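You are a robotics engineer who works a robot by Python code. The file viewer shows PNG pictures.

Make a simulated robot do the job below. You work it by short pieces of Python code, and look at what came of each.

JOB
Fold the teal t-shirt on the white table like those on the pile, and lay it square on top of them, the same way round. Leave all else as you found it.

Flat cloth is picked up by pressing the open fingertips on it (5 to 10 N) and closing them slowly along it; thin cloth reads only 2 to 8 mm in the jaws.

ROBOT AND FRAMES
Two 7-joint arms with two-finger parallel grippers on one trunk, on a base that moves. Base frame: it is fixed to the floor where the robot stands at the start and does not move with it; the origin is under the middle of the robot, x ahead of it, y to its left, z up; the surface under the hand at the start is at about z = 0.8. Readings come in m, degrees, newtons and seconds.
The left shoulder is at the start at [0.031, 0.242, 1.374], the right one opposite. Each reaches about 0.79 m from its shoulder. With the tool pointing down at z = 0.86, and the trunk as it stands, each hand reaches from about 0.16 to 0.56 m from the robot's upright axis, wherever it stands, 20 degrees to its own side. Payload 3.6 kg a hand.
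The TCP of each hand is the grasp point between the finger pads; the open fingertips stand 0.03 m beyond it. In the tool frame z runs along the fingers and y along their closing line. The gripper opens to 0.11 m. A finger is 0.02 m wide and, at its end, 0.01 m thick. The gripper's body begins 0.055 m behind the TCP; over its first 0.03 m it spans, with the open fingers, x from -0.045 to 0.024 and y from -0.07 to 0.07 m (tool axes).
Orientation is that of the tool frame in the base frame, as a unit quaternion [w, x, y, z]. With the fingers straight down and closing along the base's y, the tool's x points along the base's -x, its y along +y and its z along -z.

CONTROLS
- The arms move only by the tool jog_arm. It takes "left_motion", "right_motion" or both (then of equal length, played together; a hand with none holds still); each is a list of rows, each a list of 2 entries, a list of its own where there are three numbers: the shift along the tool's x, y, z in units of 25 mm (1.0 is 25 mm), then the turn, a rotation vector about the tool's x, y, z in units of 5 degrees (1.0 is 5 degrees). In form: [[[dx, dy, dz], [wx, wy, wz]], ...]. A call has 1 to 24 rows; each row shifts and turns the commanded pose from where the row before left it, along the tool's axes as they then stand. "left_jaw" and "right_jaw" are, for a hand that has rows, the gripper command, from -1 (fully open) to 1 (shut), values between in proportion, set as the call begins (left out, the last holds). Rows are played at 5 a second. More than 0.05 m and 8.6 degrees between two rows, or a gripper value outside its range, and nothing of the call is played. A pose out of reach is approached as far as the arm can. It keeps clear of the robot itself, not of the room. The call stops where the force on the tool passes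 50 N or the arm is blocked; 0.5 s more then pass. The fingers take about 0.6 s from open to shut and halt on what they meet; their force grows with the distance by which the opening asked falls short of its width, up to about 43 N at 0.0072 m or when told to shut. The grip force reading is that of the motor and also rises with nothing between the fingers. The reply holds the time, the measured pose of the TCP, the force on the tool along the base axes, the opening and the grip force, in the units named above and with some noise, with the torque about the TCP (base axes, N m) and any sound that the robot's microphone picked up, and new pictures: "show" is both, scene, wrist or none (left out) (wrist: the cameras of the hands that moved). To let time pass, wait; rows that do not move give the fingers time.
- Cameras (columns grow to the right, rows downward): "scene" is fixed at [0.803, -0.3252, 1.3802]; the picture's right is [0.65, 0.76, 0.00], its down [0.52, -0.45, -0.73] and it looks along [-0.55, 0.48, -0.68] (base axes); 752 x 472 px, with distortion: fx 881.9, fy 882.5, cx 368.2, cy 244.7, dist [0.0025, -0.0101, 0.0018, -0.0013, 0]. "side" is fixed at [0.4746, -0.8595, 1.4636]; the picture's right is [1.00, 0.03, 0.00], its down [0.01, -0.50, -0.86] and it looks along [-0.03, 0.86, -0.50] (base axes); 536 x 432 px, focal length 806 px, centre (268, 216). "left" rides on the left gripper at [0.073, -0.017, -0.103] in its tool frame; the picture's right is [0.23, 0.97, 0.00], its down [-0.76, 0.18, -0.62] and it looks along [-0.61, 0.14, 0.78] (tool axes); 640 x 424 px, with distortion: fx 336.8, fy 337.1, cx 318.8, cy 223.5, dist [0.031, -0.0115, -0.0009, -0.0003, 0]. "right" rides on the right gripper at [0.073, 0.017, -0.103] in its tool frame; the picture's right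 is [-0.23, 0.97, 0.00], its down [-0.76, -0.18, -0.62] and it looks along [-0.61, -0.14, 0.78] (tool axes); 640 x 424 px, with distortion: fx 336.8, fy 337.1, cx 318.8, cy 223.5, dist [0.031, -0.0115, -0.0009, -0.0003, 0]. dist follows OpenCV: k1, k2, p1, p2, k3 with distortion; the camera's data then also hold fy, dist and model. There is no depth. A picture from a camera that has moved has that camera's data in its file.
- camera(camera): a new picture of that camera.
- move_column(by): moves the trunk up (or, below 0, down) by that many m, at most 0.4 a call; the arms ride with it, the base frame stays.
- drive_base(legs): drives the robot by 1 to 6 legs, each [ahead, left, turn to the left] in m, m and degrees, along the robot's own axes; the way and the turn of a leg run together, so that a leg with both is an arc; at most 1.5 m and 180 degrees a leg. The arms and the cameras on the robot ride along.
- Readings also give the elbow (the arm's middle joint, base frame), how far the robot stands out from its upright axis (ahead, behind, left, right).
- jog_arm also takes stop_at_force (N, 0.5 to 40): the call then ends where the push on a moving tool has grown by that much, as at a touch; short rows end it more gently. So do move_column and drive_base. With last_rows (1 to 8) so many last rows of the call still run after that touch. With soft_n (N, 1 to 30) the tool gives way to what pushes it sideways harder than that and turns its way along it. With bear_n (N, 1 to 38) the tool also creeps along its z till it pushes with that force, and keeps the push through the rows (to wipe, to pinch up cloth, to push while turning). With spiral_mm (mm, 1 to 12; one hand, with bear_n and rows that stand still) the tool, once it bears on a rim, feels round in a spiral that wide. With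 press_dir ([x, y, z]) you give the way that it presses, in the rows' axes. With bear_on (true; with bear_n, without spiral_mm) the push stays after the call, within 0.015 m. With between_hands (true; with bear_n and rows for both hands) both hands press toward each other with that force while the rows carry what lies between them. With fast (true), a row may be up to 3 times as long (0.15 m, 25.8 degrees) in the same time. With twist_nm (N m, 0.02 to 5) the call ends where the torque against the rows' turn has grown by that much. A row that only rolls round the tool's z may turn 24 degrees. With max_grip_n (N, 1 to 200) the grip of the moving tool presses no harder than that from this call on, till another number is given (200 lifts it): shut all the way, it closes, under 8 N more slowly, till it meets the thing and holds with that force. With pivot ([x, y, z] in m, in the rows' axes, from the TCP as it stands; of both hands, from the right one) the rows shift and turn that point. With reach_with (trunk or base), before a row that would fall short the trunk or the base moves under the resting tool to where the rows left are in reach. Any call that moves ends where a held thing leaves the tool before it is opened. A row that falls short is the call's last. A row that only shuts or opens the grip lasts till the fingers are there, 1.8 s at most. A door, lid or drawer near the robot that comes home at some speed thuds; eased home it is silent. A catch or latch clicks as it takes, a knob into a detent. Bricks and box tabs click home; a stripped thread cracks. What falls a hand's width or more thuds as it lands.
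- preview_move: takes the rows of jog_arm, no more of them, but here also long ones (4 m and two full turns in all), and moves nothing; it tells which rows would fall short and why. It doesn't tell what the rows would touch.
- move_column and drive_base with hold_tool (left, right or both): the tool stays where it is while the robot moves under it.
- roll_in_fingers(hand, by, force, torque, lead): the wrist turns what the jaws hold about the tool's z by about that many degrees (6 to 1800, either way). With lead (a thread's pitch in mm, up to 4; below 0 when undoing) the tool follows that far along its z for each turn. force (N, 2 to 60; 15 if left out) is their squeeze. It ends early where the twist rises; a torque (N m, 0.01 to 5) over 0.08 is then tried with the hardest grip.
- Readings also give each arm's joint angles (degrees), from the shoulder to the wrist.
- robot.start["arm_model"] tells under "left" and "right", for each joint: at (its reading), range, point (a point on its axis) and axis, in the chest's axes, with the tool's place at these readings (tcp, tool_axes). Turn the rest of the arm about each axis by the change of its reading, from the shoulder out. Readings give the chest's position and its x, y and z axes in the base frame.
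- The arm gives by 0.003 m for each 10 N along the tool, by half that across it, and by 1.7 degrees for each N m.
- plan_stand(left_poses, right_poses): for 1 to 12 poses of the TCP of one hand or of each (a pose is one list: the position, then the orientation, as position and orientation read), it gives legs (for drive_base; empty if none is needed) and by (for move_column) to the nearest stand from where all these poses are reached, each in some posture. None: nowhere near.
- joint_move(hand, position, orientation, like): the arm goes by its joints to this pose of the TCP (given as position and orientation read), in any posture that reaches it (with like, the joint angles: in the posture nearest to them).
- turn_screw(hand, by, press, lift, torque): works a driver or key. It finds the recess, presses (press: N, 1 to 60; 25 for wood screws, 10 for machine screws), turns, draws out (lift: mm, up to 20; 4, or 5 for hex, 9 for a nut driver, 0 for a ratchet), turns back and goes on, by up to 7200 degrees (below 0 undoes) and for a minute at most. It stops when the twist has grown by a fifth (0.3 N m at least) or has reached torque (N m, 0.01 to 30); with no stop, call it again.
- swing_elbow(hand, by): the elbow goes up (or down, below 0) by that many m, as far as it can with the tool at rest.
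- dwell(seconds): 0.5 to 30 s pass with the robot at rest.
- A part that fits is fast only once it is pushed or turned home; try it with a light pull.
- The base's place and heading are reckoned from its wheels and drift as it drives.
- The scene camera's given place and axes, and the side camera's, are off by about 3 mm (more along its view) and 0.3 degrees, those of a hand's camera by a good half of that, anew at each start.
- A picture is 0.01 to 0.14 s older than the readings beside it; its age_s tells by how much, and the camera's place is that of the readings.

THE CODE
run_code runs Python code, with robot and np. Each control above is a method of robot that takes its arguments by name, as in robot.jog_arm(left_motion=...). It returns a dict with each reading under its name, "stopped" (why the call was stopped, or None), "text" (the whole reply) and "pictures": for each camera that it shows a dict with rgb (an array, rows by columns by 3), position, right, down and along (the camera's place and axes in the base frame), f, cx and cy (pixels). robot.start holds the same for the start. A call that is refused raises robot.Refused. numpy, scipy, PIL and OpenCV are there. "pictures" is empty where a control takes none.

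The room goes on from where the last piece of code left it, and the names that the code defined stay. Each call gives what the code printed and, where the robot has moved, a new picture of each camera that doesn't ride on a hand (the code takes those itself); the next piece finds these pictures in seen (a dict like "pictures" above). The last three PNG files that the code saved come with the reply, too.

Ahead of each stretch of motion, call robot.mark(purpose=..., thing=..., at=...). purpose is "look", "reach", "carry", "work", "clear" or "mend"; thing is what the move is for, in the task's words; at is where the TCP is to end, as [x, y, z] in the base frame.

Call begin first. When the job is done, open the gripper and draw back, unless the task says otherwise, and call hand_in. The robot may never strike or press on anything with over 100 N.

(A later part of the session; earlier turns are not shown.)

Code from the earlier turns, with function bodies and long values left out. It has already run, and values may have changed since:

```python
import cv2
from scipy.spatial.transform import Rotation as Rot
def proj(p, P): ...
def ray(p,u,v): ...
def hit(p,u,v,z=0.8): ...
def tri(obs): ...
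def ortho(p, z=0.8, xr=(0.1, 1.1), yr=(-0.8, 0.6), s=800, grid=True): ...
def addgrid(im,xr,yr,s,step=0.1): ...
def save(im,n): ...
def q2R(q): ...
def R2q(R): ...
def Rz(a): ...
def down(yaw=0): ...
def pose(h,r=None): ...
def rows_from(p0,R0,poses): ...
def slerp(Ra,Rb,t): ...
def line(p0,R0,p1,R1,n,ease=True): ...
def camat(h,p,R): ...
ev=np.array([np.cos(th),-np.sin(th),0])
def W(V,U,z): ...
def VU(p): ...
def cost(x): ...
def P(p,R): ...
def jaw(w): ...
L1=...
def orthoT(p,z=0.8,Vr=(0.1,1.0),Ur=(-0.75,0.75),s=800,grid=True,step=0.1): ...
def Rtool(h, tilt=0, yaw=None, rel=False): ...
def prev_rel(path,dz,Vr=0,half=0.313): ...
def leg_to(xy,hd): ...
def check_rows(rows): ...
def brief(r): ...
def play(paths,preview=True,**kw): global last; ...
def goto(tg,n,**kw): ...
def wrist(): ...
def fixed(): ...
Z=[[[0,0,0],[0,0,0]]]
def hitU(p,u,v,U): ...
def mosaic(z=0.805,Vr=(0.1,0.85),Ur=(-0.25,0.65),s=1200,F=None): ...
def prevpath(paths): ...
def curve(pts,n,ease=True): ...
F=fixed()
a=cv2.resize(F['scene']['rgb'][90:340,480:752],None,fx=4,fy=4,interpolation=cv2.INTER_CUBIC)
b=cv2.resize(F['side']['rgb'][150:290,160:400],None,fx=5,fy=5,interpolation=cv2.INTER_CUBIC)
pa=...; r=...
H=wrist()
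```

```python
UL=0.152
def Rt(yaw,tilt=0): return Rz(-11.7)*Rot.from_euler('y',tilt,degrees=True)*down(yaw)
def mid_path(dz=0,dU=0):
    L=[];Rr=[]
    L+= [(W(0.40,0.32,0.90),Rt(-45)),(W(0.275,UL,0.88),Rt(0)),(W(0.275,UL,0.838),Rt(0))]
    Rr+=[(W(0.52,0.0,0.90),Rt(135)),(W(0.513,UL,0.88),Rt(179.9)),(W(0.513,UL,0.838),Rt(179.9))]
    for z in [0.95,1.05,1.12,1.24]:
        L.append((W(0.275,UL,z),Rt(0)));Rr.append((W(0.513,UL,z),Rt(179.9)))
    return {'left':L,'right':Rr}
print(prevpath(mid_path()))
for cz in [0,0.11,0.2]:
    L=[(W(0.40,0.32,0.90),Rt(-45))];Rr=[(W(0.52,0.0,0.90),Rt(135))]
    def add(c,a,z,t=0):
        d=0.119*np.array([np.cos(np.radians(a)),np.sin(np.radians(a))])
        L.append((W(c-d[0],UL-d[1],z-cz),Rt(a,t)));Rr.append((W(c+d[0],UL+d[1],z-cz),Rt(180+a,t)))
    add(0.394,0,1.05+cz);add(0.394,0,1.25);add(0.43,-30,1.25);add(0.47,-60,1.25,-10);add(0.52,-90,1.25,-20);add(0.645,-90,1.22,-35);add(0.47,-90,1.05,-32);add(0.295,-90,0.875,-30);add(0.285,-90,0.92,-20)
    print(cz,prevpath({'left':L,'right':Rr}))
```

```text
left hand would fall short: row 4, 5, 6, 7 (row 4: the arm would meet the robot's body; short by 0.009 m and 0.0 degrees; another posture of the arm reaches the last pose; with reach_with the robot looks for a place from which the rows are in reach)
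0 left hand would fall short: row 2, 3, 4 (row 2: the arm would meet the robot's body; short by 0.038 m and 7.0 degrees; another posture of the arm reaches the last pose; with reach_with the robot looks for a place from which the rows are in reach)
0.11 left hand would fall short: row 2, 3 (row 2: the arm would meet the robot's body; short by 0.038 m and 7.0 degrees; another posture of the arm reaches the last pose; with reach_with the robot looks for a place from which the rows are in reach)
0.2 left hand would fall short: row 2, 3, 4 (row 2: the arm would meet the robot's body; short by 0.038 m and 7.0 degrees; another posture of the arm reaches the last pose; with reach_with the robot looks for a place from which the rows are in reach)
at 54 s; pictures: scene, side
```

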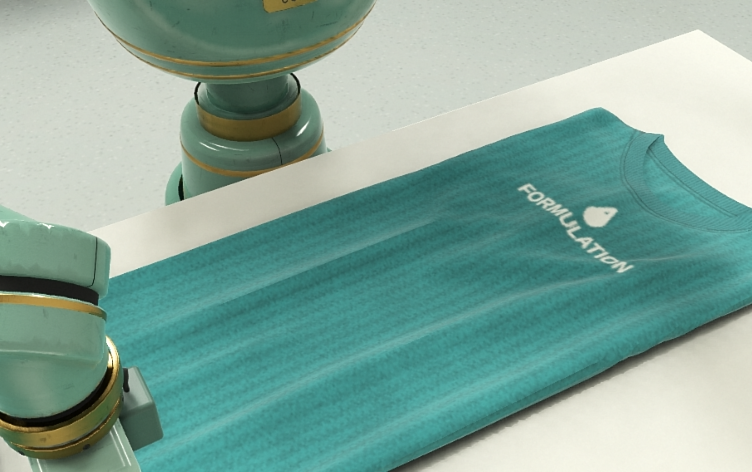

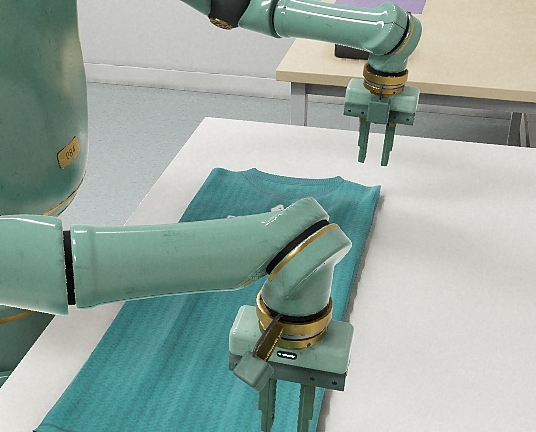

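```python
def pair(c,u,a,z,t=0,hs=0.119):
    d=hs*np.array([np.cos(np.radians(a)),np.sin(np.radians(a))])
    return (W(c-d[0],u-d[1],z),Rt(a,t)),(W(c+d[0],u+d[1],z),Rt(180+a-0.05,t))
def mk(lst):
    ps=[pair(*x) for x in lst]; return {'left':[p[0] for p in ps],'right':[p[1] for p in ps]}
for sh in [0.04,0.055]:
    c0=0.394
    P_=mk([(c0,UL,0,0.88),(c0,UL,0,0.838),(c0+0.15*sh,UL,0,0.88),(c0+0.6*sh,UL,0,0.94),(c0+0.9*sh,UL,0,1.0),(c0+sh,UL,0,1.06),(c0+sh,UL,0,1.12),(c0+sh,UL,0,1.18),(c0+sh,UL,0,1.23),
        (c0+sh+0.01,UL,-30,1.24),(0.48,UL,-60,1.24,-10),(0.52,UL,-90,1.24,-20),(0.645,UL,-90,1.22,-35),(0.47,UL,-90,1.05,-32),(0.295,UL,-90,0.875,-30),(0.285,UL,-90,0.92,-20)])
    P_['left'].insert(0,(W(0.40,0.32,0.90),Rt(-45)));P_['right'].insert(0,(W(0.52,0.0,0.90),Rt(135)))
    print(sh,prevpath(P_))
```

```text
0.04 every row is in reach
0.055 every row is in reach
at 54 s; pictures: scene, side
```

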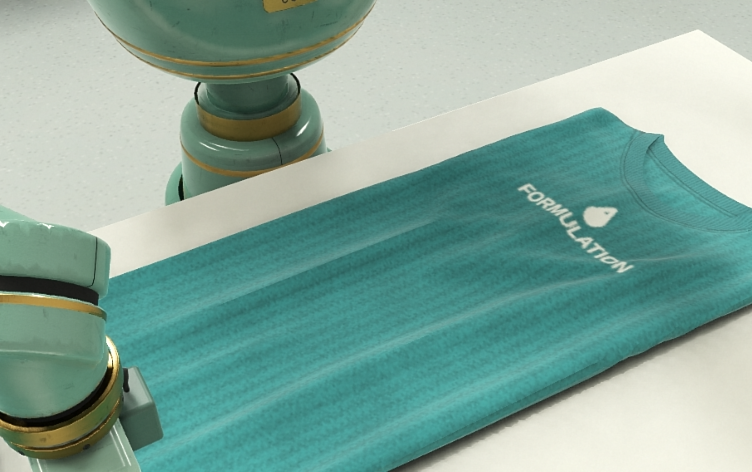

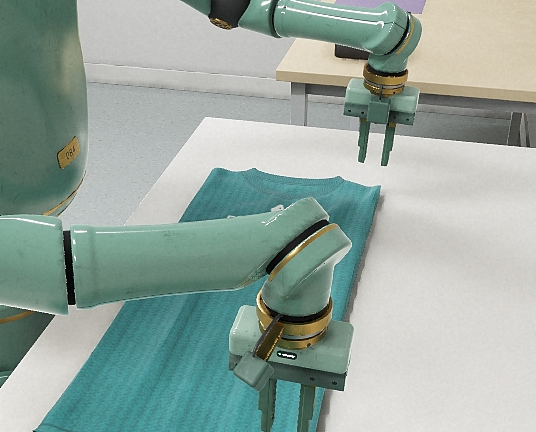

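```python
robot.mark(purpose='reach',thing='teal t-shirt, middle of the folded strip',at=[float(x) for x in W(0.278,UL,0.838)])
r=goto({'left':(W(0.279,UL,0.885),Rt(0)),'right':(W(0.513,UL,0.885),Rt(179.95))},15,left_jaw=jaw(0.06),right_jaw=jaw(0.06))
H=wrist();save(np.hstack([H['left']['rgb'],H['right']['rgb']]),'a.png')
save(mosaic(0.812,(0.15,0.65)),'b.png')
save(np.hstack([orthoT(H['left'],0.812,(0.2,0.6),(0.0,0.3),1800,step=0.05),orthoT(H['right'],0.812,(0.2,0.6),(0.0,0.3),1800,step=0.05)]),'c.png')
```

```text
left 15 (0.034, 7.7)
right 15 (0.027, 7.7)
t 57.3 stopped: None
left [0.2792 0.1516 0.885 ] F [-0.3 -0.5 -0.3] w 0.0603 g 0.1 j [42.9, 12.8, -78.0, 112.7, 89.9, -132.4, 136.1] elb [0.25 0.43 1.02]
right [0.514  0.1518 0.8848] F [-0.1 -0.2  0.2] w 0.0597 g 0.1 j [61.7, -0.8, -67.5, 56.8, 84.9, -107.8, -94.1] elb [ 0.32 -0.06  1.1 ]
at 57 s; pictures: scene, side, a.png, b.png, c.png
```

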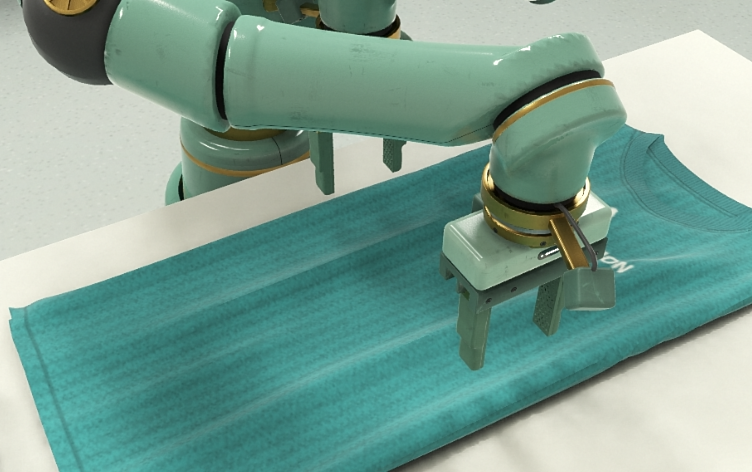

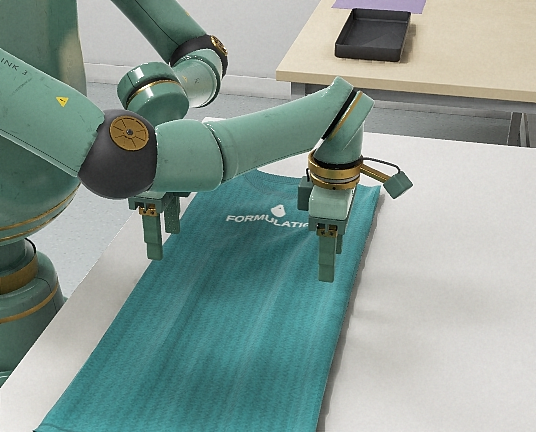

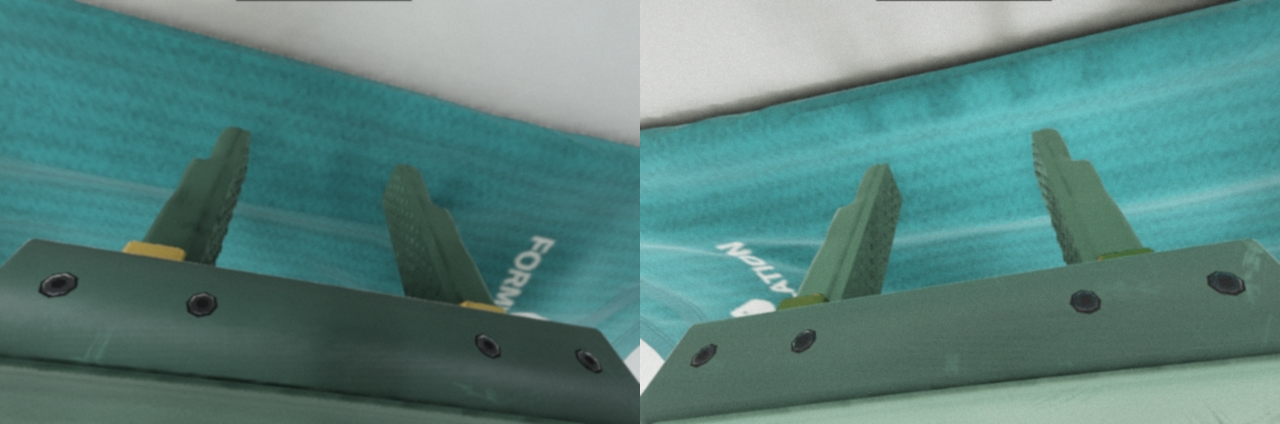

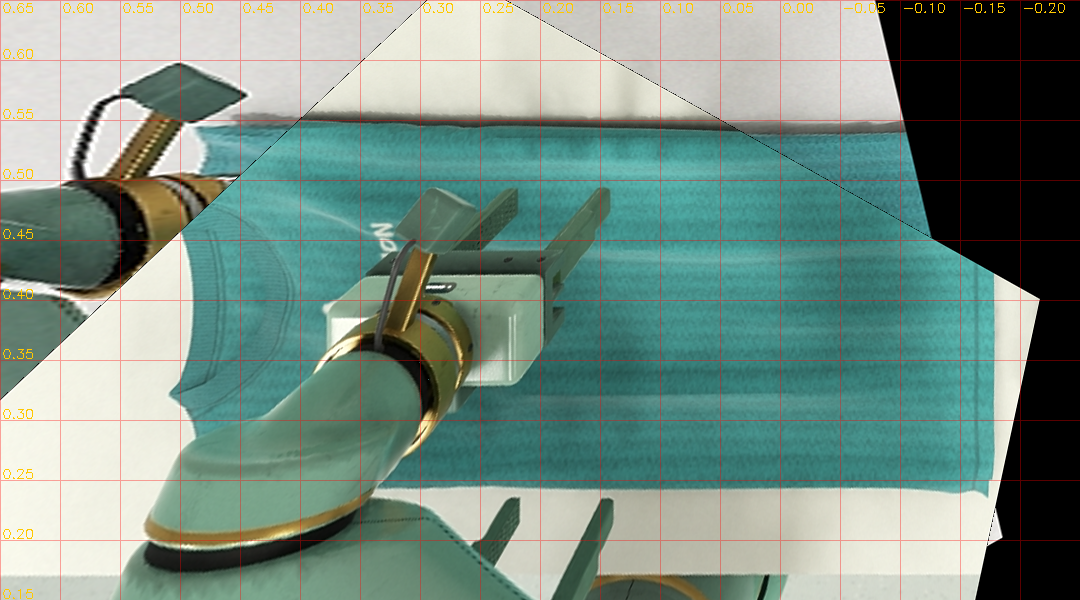

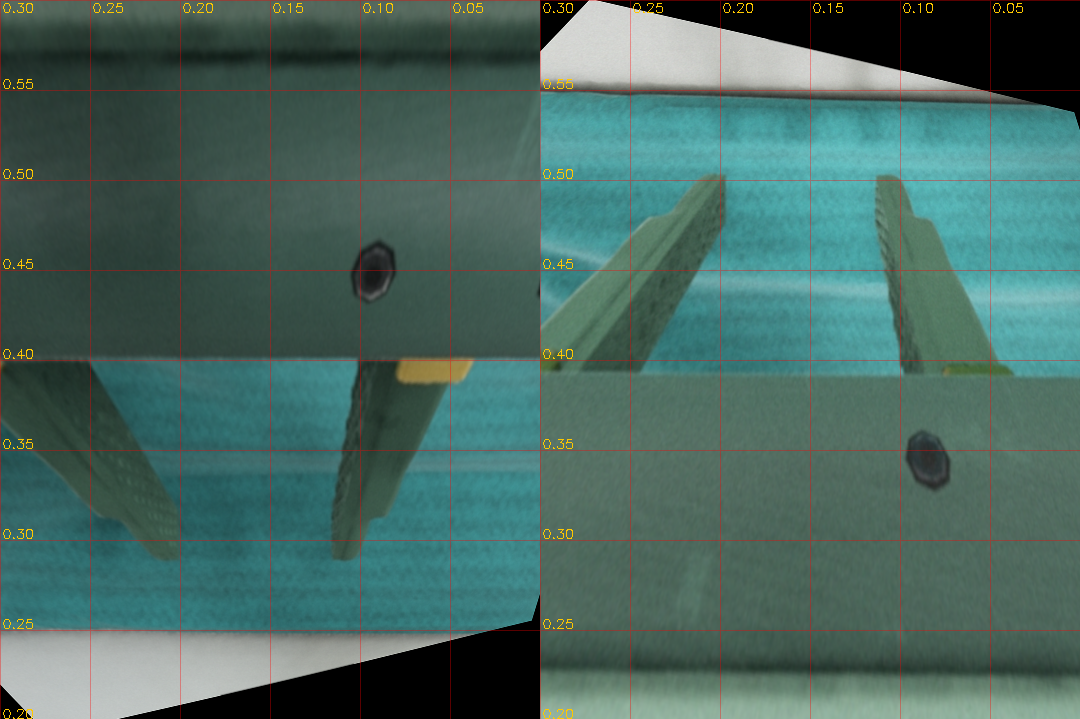

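```python
r=goto({'left':(W(0.283,0.151,0.846),Rt(0)),'right':(W(0.512,0.147,0.846),Rt(179.95))},4)
last=robot.jog_arm(left_motion=Z*7,right_motion=Z*7,bear_n=8);brief(last)
robot.mark(purpose='work',thing='teal t-shirt, pinch the halfway line',at=[float(x) for x in W(0.283,0.151,0.836)])
last=robot.jog_arm(left_motion=Z*6,right_motion=Z*6,bear_n=8,left_jaw=1,right_jaw=1,max_grip_n=7.5);brief(last)
H=wrist();save(np.hstack([H['left']['rgb'],H['right']['rgb']]),'a.png')
```

```text
left 4 (0.012, 0.1)
right 4 (0.012, 0.1)
t 58.5 stopped: None
left [0.2834 0.1515 0.8461] F [0.2 0.1 0. ] w 0.0603 g 0.0 j [38.5, 12.7, -77.5, 106.9, 79.8, -124.8, 126.2] elb [0.23 0.43 1.01]
right [0.512  0.1473 0.8465] F [ 0.1 -0.1  0.3] w 0.0597 g 0.0 j [58.9, -1.7, -68.6, 52.0, 79.5, -100.1, -99.7] elb [ 0.31 -0.05  1.09]
t 60.2 stopped: None
left [0.2828 0.1509 0.8337] F [-0.4  0.8  7.7] w 0.0603 g 0.1 j [37.4, 12.5, -77.7, 104.8, 76.8, -122.0, 123.3] elb [0.22 0.43 1.01]
right [0.5123 0.1473 0.8348] F [-0.5 -0.   8.1] w 0.0597 g 0.0 j [58.4, -2.8, -68.9, 48.9, 77.8, -97.3, -102.1] elb [ 0.31 -0.05  1.09]
t 65.8 stopped: None
left [0.2831 0.1505 0.8342] F [-0.3  1.2  9.4] w 0.0151 g 6.3 j [37.5, 12.4, -77.7, 104.7, 77.0, -122.2, 123.4] elb [0.22 0.43 1.  ]
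right [0.5125 0.1482 0.8348] F [-0.2  0.1  7.7] w 0.0096 g 4.5 j [58.3, -2.6, -68.7, 49.2, 77.6, -96.9, -102.1] elb [ 0.31 -0.05  1.09]
at 66 s; pictures: scene, side, a.png
```

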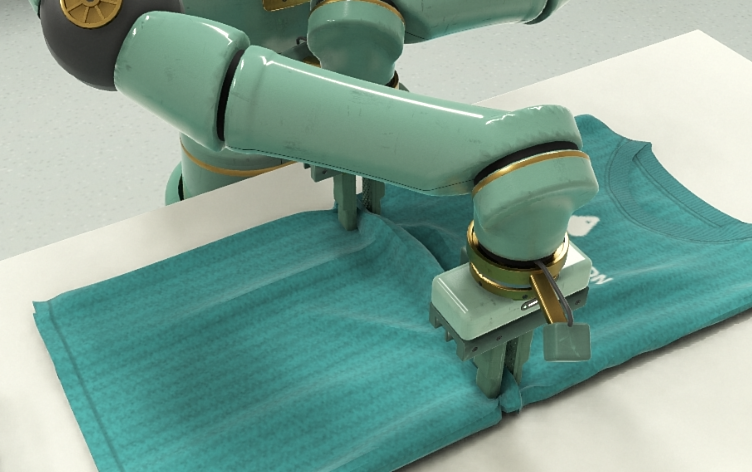

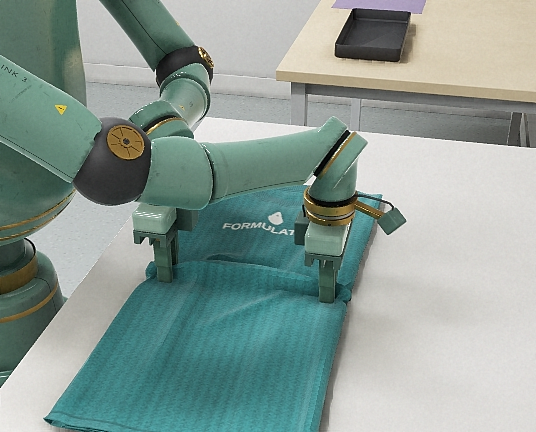

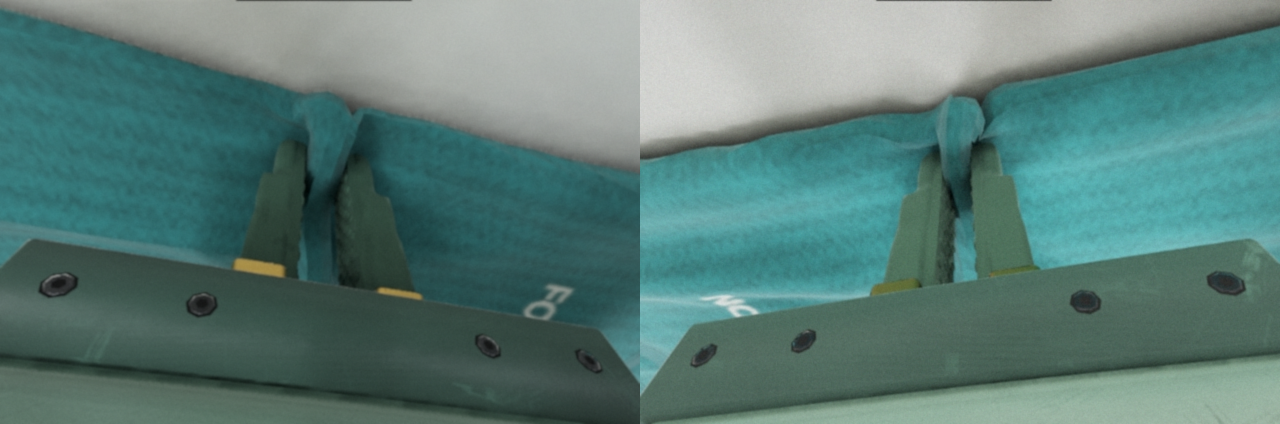

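```python
last=robot.jog_arm(left_motion=Z*4,right_motion=Z*4,bear_n=6,left_jaw=1,right_jaw=1,max_grip_n=35);brief(last)
H=wrist();save(np.hstack([H['left']['rgb'],H['right']['rgb']]),'a.png')
```

```text
t 66.9 stopped: None
left [0.2828 0.1507 0.8341] F [-0.5  1.1  6.9] w 0.0067 g 38.3 j [37.4, 12.6, -77.7, 104.9, 76.8, -122.0, 123.3] elb [0.22 0.43 1.  ]
right [0.5124 0.1479 0.835 ] F [-0.2  0.3  4.9] w 0.0067 g 36.6 j [58.4, -2.7, -68.7, 49.2, 77.6, -97.3, -102.0] elb [ 0.31 -0.05  1.09]
at 67 s; pictures: scene, side, a.png
```

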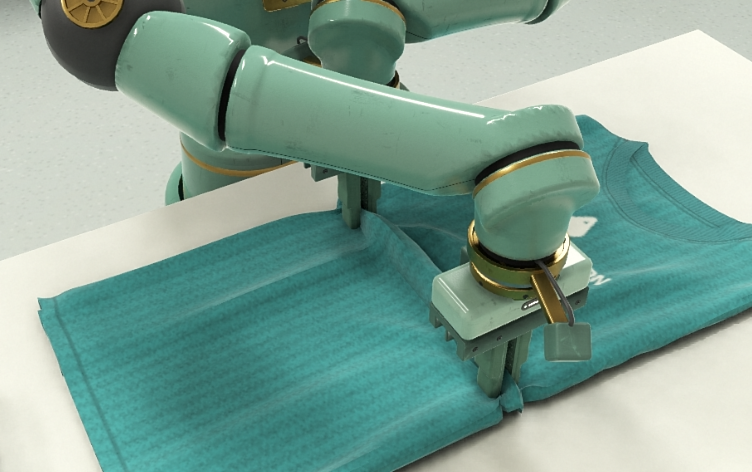

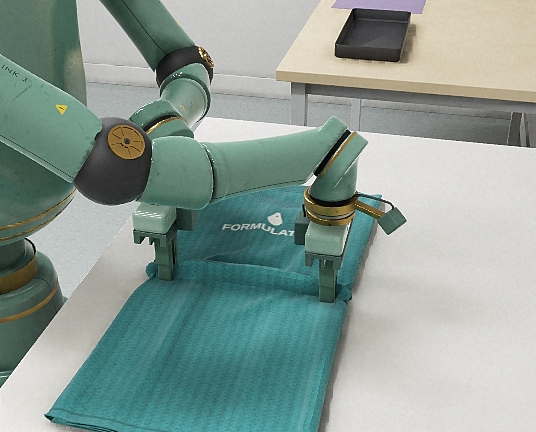

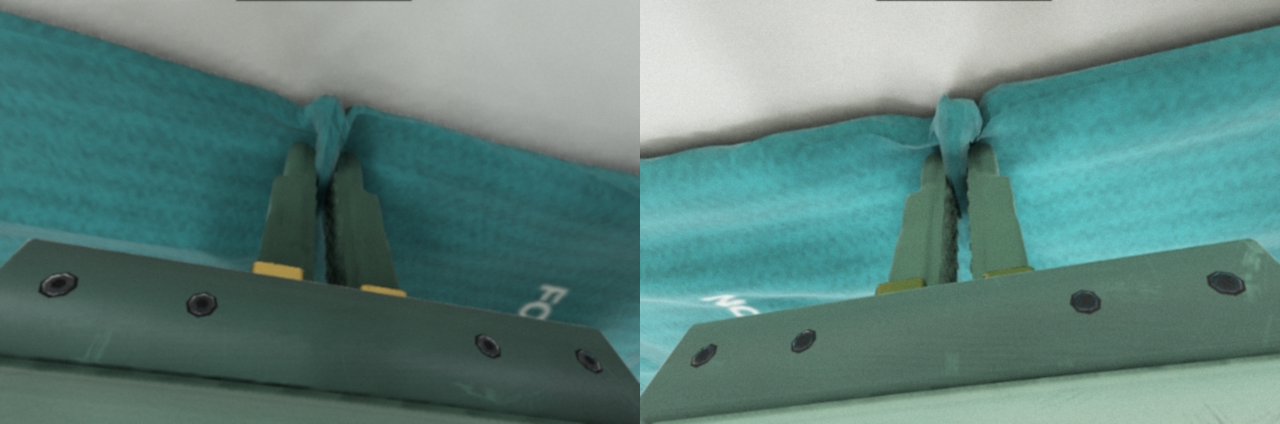

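```python
robot.mark(purpose='work',thing='teal t-shirt, lift the middle to halve it',at=[float(x) for x in W(0.326,0.151,1.225)])
pa={}
for h,yaw,dv in [('left',0,-0.0015),('right',179.95,0.0015)]:
    p,R=pose(h);V,U,z=VU(p)
    c=curve([[V,U,z],[V+0.004+dv/2,U,0.88],[V+0.022+dv,U,0.95],[V+0.040+dv,U,1.05],[V+0.045+dv,U,1.14],[V+0.045+dv,U,1.225]],24)
    pa[h]=[(W(*x),Rt(yaw)) for x in c]
r=play(pa)
H=wrist();save(np.hstack([H['left']['rgb'],H['right']['rgb']]),'a.png')
```

```text
left 24 (0.021, 0.3)
right 24 (0.021, 0.5)
t 72.3 stopped: None
left [0.3264 0.1497 1.2225] F [ 0.1 -0.2 -1.1] w 0.0067 g 38.1 j [110.4, 12.3, -77.1, 109.0, 153.3, -124.2, 143.2] elb [0.35 0.43 1.35]
right [0.5607 0.1461 1.2217] F [-0.  -0.3 -0.8] w 0.0067 g 37.1 j [100.7, -6.0, -62.0, 42.6, 133.3, -147.8, -73.1] elb [ 0.36 -0.03  1.31]
at 73 s; pictures: scene, side, a.png
```

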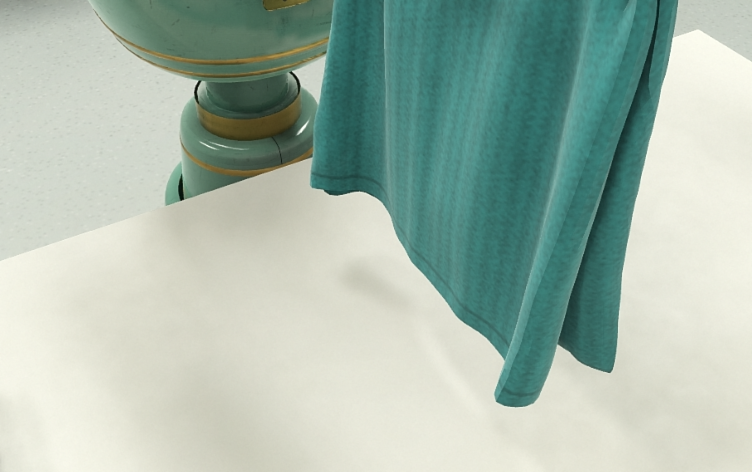

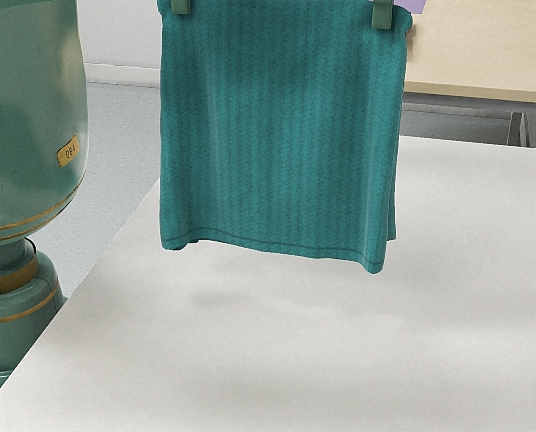

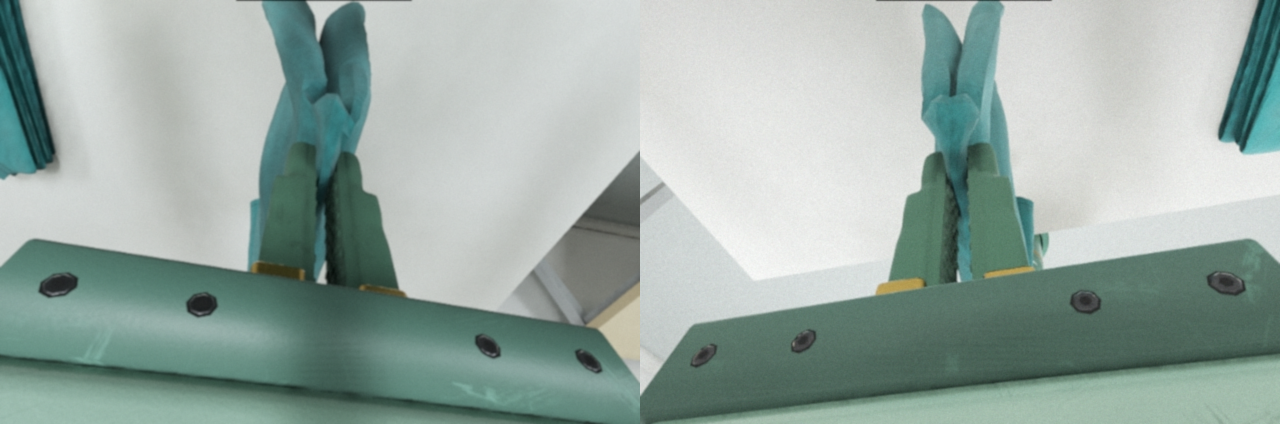

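```python
F=fixed()
for n,s,d in [('hem far',(515,407),(375,273)),('hem near',(312,187),(163,248)),('shoulder far',(612,372),(396,239))]:
    X,e=tri([(F['scene'],*s),(F['side'],*d)]);print(n,np.round(VU(X),3),e)
pl_,pr_=VU(last['left_position']),VU(last['right_position'])
HS=float(np.linalg.norm(pl_[:2]-pr_[:2])/2);c_=(pl_+pr_)/2;A0=np.degrees(np.arctan2(pr_[1]-pl_[1],pr_[0]-pl_[0]));print(HS,c_,A0)
def pair2(c,u,a,z,t=0):
    d=HS*np.array([np.cos(np.radians(a)),np.sin(np.radians(a))])
    return (W(c-d[0],u-d[1],z),Rt(a-A0,t)),(W(c+d[0],u+d[1],z),Rt(180+a-A0-0.05,t))
def mk2(lst):
    ps=[pair2(*x) for x in lst]; return {'left':[p[0] for p in ps],'right':[p[1] for p in ps]}
n=20;tt=np.arange(1,n+1)/n;tt=0.5*tt+0.5*(0.5-0.5*np.cos(np.pi*tt))
turn=mk2([(c_[0]+(0.52-c_[0])*t**1.5,c_[1],A0+(-90-A0)*t,1.2225+0.0175*t,-15*t**2.5) for t in tt])
print(prevpath(turn))
print(last['stands out'],VU(list(last['robot x, y, heading'][:2])+[0]))
save(np.hstack([orthoT(H['left'],0.83,(0.2,0.72),(-0.45,-0.15),1400,step=0.05),orthoT(H['right'],0.83,(0.2,0.72),(-0.45,-0.15),1400,step=0.05)]),'c.png')
```

```text
hem far [0.576 0.115 0.88 ] [array([-0.2, -2.1]), array([0.8, 0.9])]
hem near [0.297 0.097 0.887] [array([-0. , -2.8]), array([0.9, 1.7])]
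shoulder far [0.594 0.184 0.894] [array([0. , 0.3]), array([-0.1, -0.1])]
0.11715874913978898 [0.44356909 0.14792361 1.2221    ] -0.8712431257411726
every row is in reach
[0.66, 0.29, 0.34, 0.3] [0.00302492 0.14911153 0.        ]
at 73 s; pictures: scene, side, c.png
```

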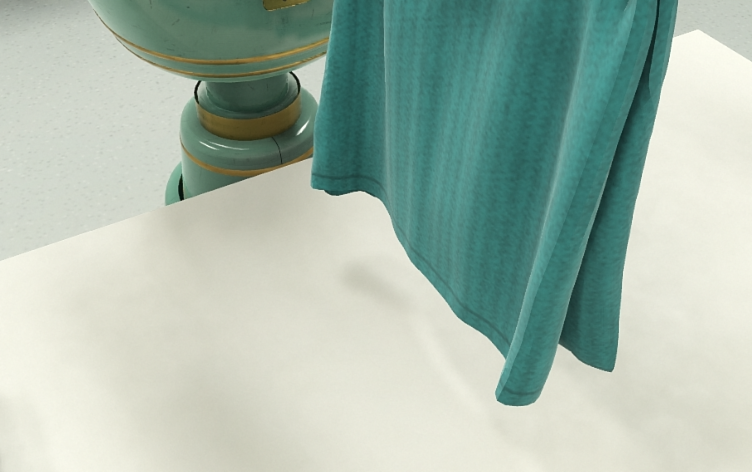

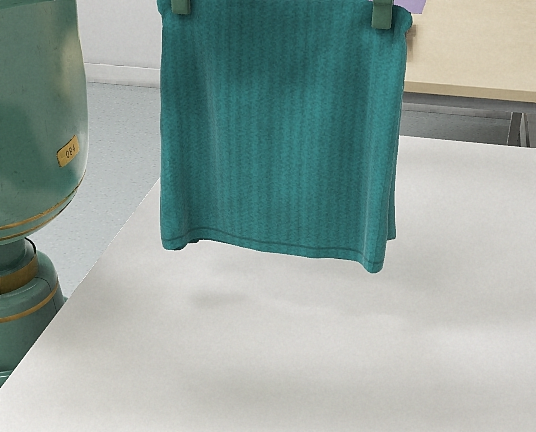

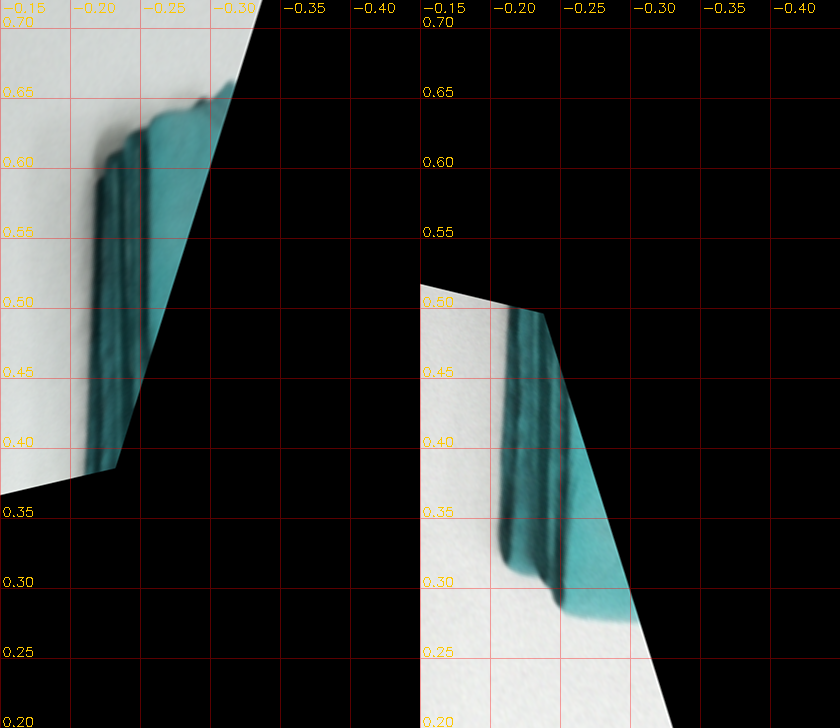

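```python
for uv in [(0,218),(85,318),(0,44),(88,0)]: print(np.round(VU(hit(L1,*uv,0.80)),3))
robot.mark(purpose='carry',thing='teal t-shirt',at=[float(x) for x in W(0.52,-0.27,1.24)])
r=play(turn)
H=wrist();save(np.hstack([H['left']['rgb'],H['right']['rgb']]),'a.png')
```

```text
[ 0.385 -0.89   0.8  ]
[ 0.655 -0.89   0.8  ]
[ 0.152 -0.632  0.8  ]
[ 0.155 -0.461  0.8  ]
left 20 (0.016, 5.8)
right 20 (0.01, 5.8)
t 77.7 stopped: None
left [0.5196 0.2652 1.2412] F [ 0.2 -0.1 -0.5] w 0.0064 g 36.7 j [100.4, 23.7, -67.7, 89.7, 133.6, -139.3, 27.0] elb [0.34 0.49 1.3 ]
right [0.5197 0.03   1.2395] F [ 0.1 -0.4 -0.6] w 0.0067 g 36.3 j [111.2, 28.1, -83.6, 90.7, 131.9, -119.7, 12.9] elb [ 0.33 -0.21  1.35]
at 78 s; pictures: scene, side, a.png
```

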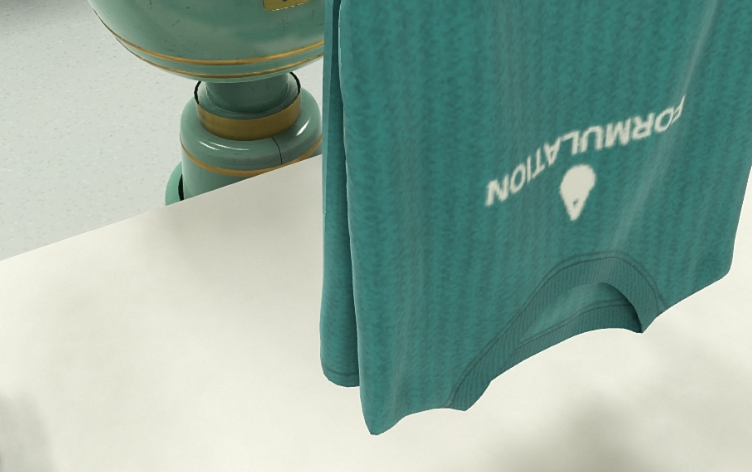

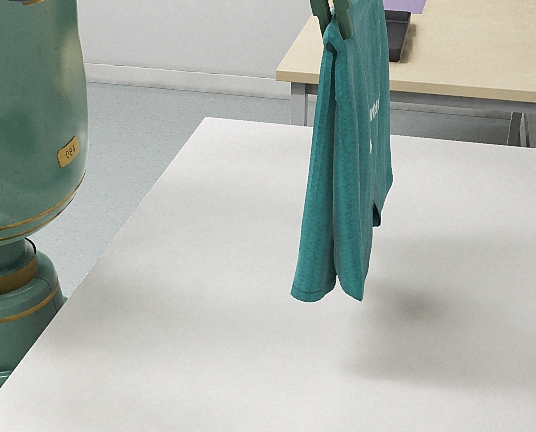

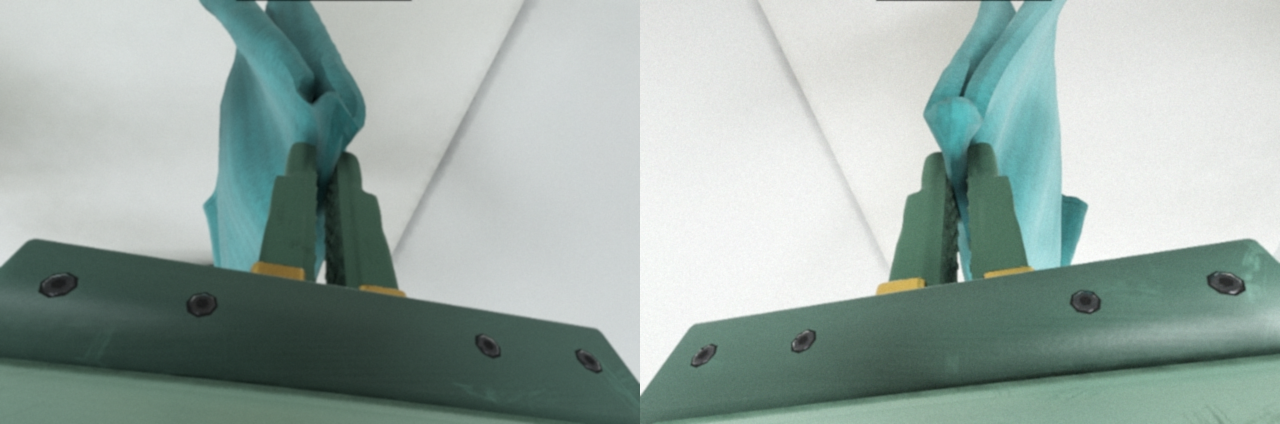

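```python
F=fixed()
for n,s,d in [('hem R',(338,386),(305,301)),('shoulder R',(374,434),(361,300)),('tip L',(644,332),(379,226))]:
    X,e=tri([(F['scene'],*s),(F['side'],*d)]);print(n,np.round(VU(X),3),e)
def hitV(p,u,v,V):
    d=ray(p,u,v); return VU(p['position']+d*(V-p['position']@ev)/(d@ev))
for n,s in [('tip R',(466,410)),('tip L',(644,332)),('logo',(577,188)),('shoulder L',(730,272))]:
    print(n,[np.round(hitV(F['scene'],*s,V),3) for V in (0.52,0.54)])
lg=leg_to(W(0.003,-0.385,0),-11.7);print(lg)
last=robot.drive_base(legs=[lg]);brief(last);print(last['robot x, y, heading'])
H=wrist();save(np.hstack([H['left']['rgb'],H['right']['rgb']]),'a.png')
save(np.hstack([orthoT(H['left'],0.83,(0.1,0.75),(-0.6,-0.17),1400,step=0.05),orthoT(H['right'],0.83,(0.1,0.75),(-0.6,-0.17),1400,step=0.05)]),'c.png')
```

```text
hem R [0.507 0.013 0.895] [array([-0.3, -6.4]), array([2.3, 2.9])]
shoulder R [0.57  0.006 0.916] [array([-0. , -0.8]), array([0.3, 0.3])]
tip L [0.566 0.244 0.875] [array([0. , 0.1]), array([-0., -0.])]
tip R [array([0.52 , 0.119, 0.806]), array([0.54 , 0.102, 0.84 ])]
tip L [array([0.52 , 0.308, 0.795]), array([0.54, 0.28, 0.83])]
logo [array([0.52 , 0.19 , 1.005]), array([0.54 , 0.169, 1.028])]
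shoulder L [array([0.52 , 0.401, 0.824]), array([0.54 , 0.368, 0.857])]
[-0.0009571250281341278, -0.5341109490362949, -0.1999999999999993]
t 82.7 stopped: None
left [ 0.5171 -0.278   1.2417] F [ 0.3 -0.3 -0.6] w 0.0064 g 36.6 j [100.3, 23.9, -67.5, 89.8, 133.7, -139.3, 26.7] elb [ 0.34 -0.05  1.3 ]
right [ 0.516  -0.5134  1.2399] F [ 0.2 -0.3 -0.8] w 0.0067 g 36.7 j [111.3, 28.0, -83.6, 90.6, 132.0, -119.7, 12.8] elb [ 0.32 -0.75  1.35]
[-0.085, -0.3805, -11.9]
at 83 s; pictures: scene, side, a.png, c.png
```

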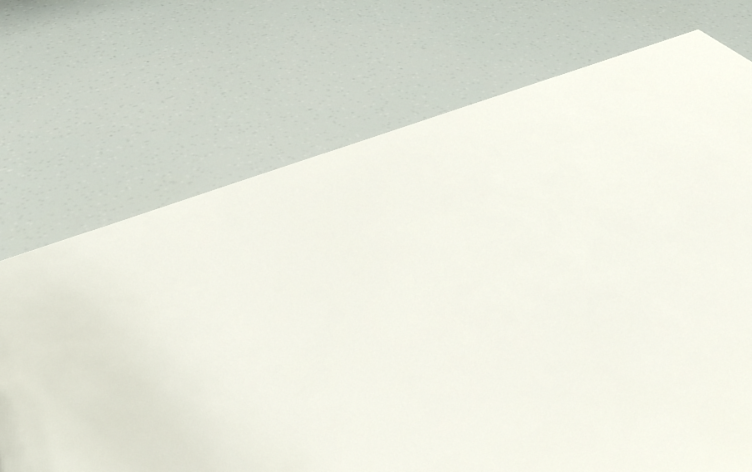

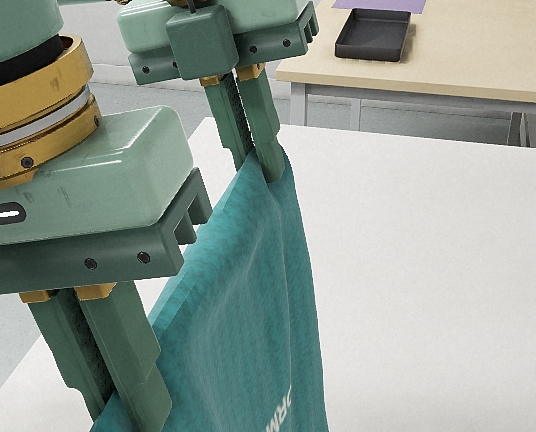

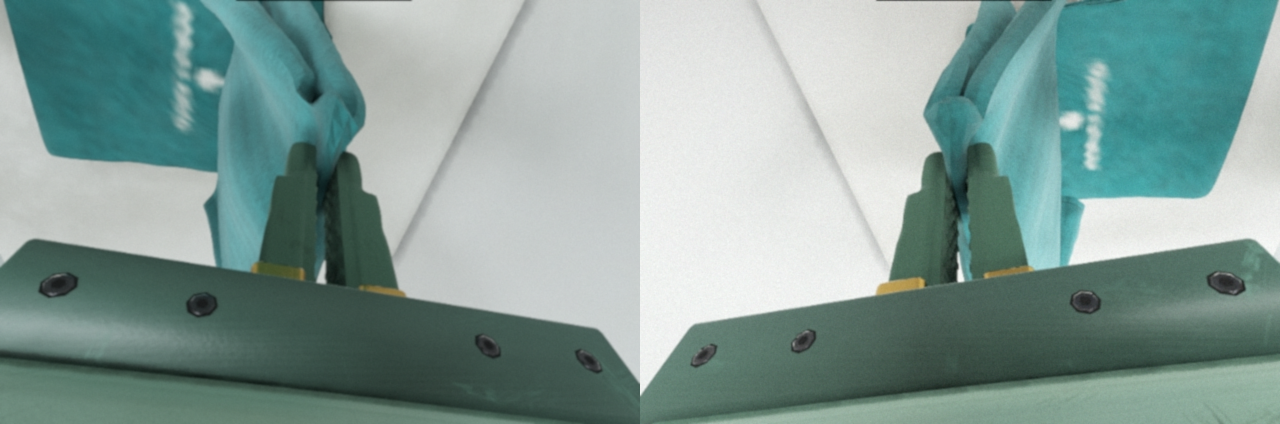

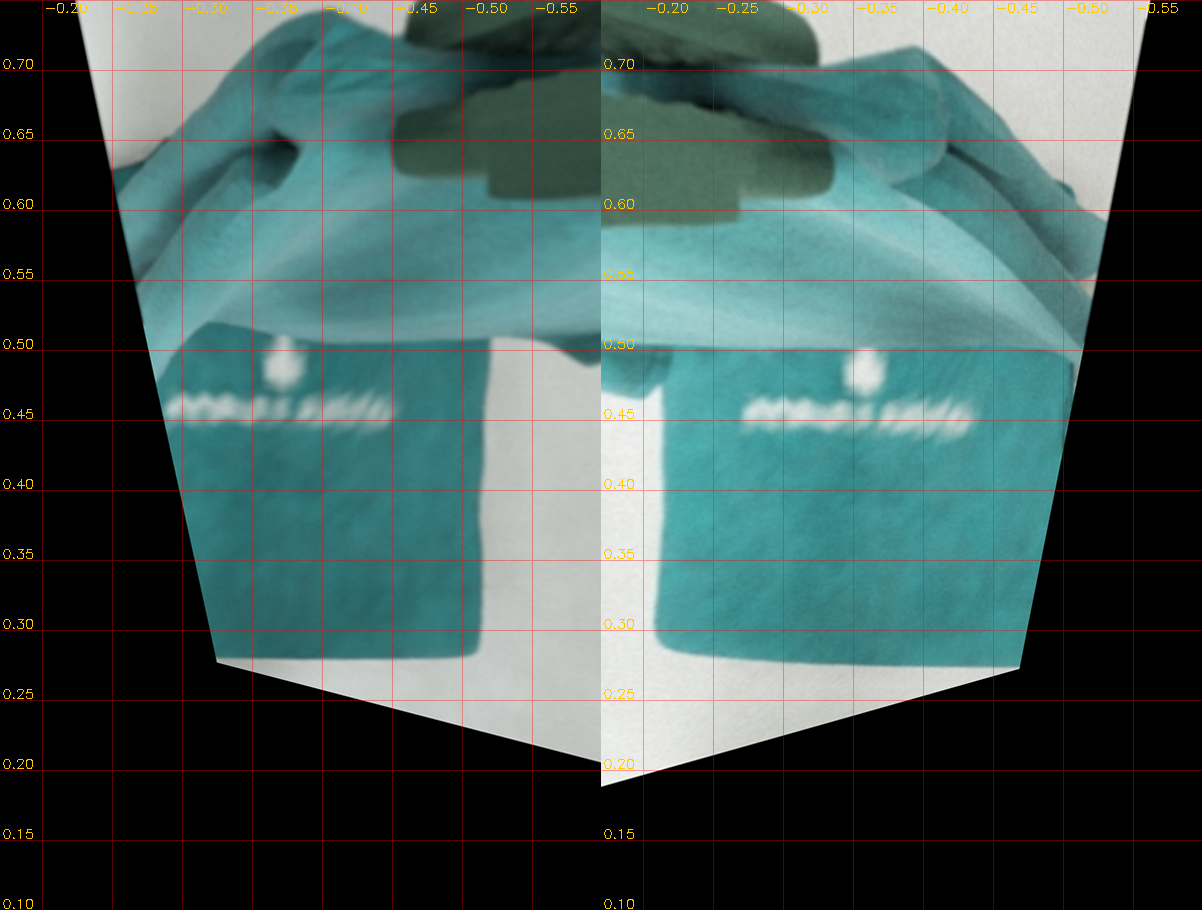

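```python
X,e=tri([(H['left'],208,79),(H['right'],1071-640,120)]);print('pile logo',np.round(VU(X),3),e)
AP=-91.6
def Uc(V): return -0.366-(V-0.456)*np.tan(np.radians(1.6))
def pair3(c,z,t,du=0,a=AP):
    d=HS*np.array([np.cos(np.radians(a)),np.sin(np.radians(a))]); u=Uc(c)+du
    Rr=Rz(-11.7+a+90)*Rot.from_euler('y',t,degrees=True)
    return (W(c-d[0],u-d[1],z),Rr*down(-90-A0)),(W(c+d[0],u+d[1],z),Rr*down(90-A0))
def mk3(lst):
    ps=[pair3(*x) for x in lst]; return {'left':[p[0] for p in ps],'right':[p[1] for p in ps]}
for t in [-30,-36,-42]:
    print(t,prevpath(mk3([(0.61,1.22,-27),(0.61,1.19,-28),(0.45,1.05,(t-28)/2),(0.36,0.96,t),(0.288,0.882,t),(0.275,0.888,t),(0.265,0.905,t+6),(0.27,0.93,t+15)])))
tg=mk3([(0.608,1.222,-27,-0.005)])
robot.mark(purpose='carry',thing='teal t-shirt',at=[float(x) for x in tg['left'][0][0]])
r=goto({h:tg[h][0] for h in tg},10)
H=wrist();save(np.hstack([H['left']['rgb'],H['right']['rgb']]),'a.png')
save(np.hstack([orthoT(H['left'],0.84,(0.25,0.8),(-0.6,-0.17),1400,step=0.05),orthoT(H['right'],0.84,(0.25,0.8),(-0.6,-0.17),1400,step=0.05)]),'c.png')
```

```text
pile logo [ 0.487 -0.366  0.847] [array([-1.9, -0.2]), array([-1.8,  0.3])]
-30 right hand would fall short: row 5, 6, 7, 8 (row 5: the arm would meet the robot's body; short by 0.027 m and 0.0 degrees; another posture of the arm reaches the last pose; with reach_with the robot looks for a place from which the rows are in reach)
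-36 left hand would fall short: row 8 (row 8: joint 4 at its end (1 is at the shoulder); short by 0.008 m and 2.0 degrees; the last pose is in reach with the trunk moved by 0.05 m; with reach_with the robot looks for a place from which the rows are in reach)
right hand would fall short: row 5, 6, 7, 8 (row 5: the arm would meet the robot's body; short by 0.053 m and 0.0 degrees; the last pose is in reach with the trunk moved by 0.05 m; with reach_with the robot looks for a place from which the rows are in reach)
-42 left hand would fall short: row 7, 8 (row 7: the arm would meet the robot's body; short by 0.017 m and 5.0 degrees; the last pose is in reach with the trunk moved by 0.05 m; with reach_with the robot looks for a place from which the rows are in reach)
right hand would fall short: row 5, 6, 7, 8 (row 5: the arm would meet the robot's body; short by 0.078 m and 0.0 degrees; the last pose is in reach with the trunk moved by 0.1 m; with reach_with the robot looks for a place from which the rows are in reach)
left 10 (0.012, 1.5)
right 10 (0.012, 1.5)
t 86.2 stopped: None
left [ 0.6115 -0.2574  1.2221] F [ 0.3  0.1 -0.8] w 0.0064 g 36.6 j [88.1, 17.8, -52.6, 77.3, 100.0, -130.7, 1.1] elb [ 0.35 -0.08  1.24]
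right [ 0.6048 -0.4912  1.2221] F [ 0.1 -0.5 -0.7] w 0.0067 g 35.6 j [103.9, 19.5, -79.8, 76.1, 108.0, -109.9, 1.0] elb [ 0.35 -0.71  1.32]
at 87 s; pictures: scene, side, a.png, c.png
```

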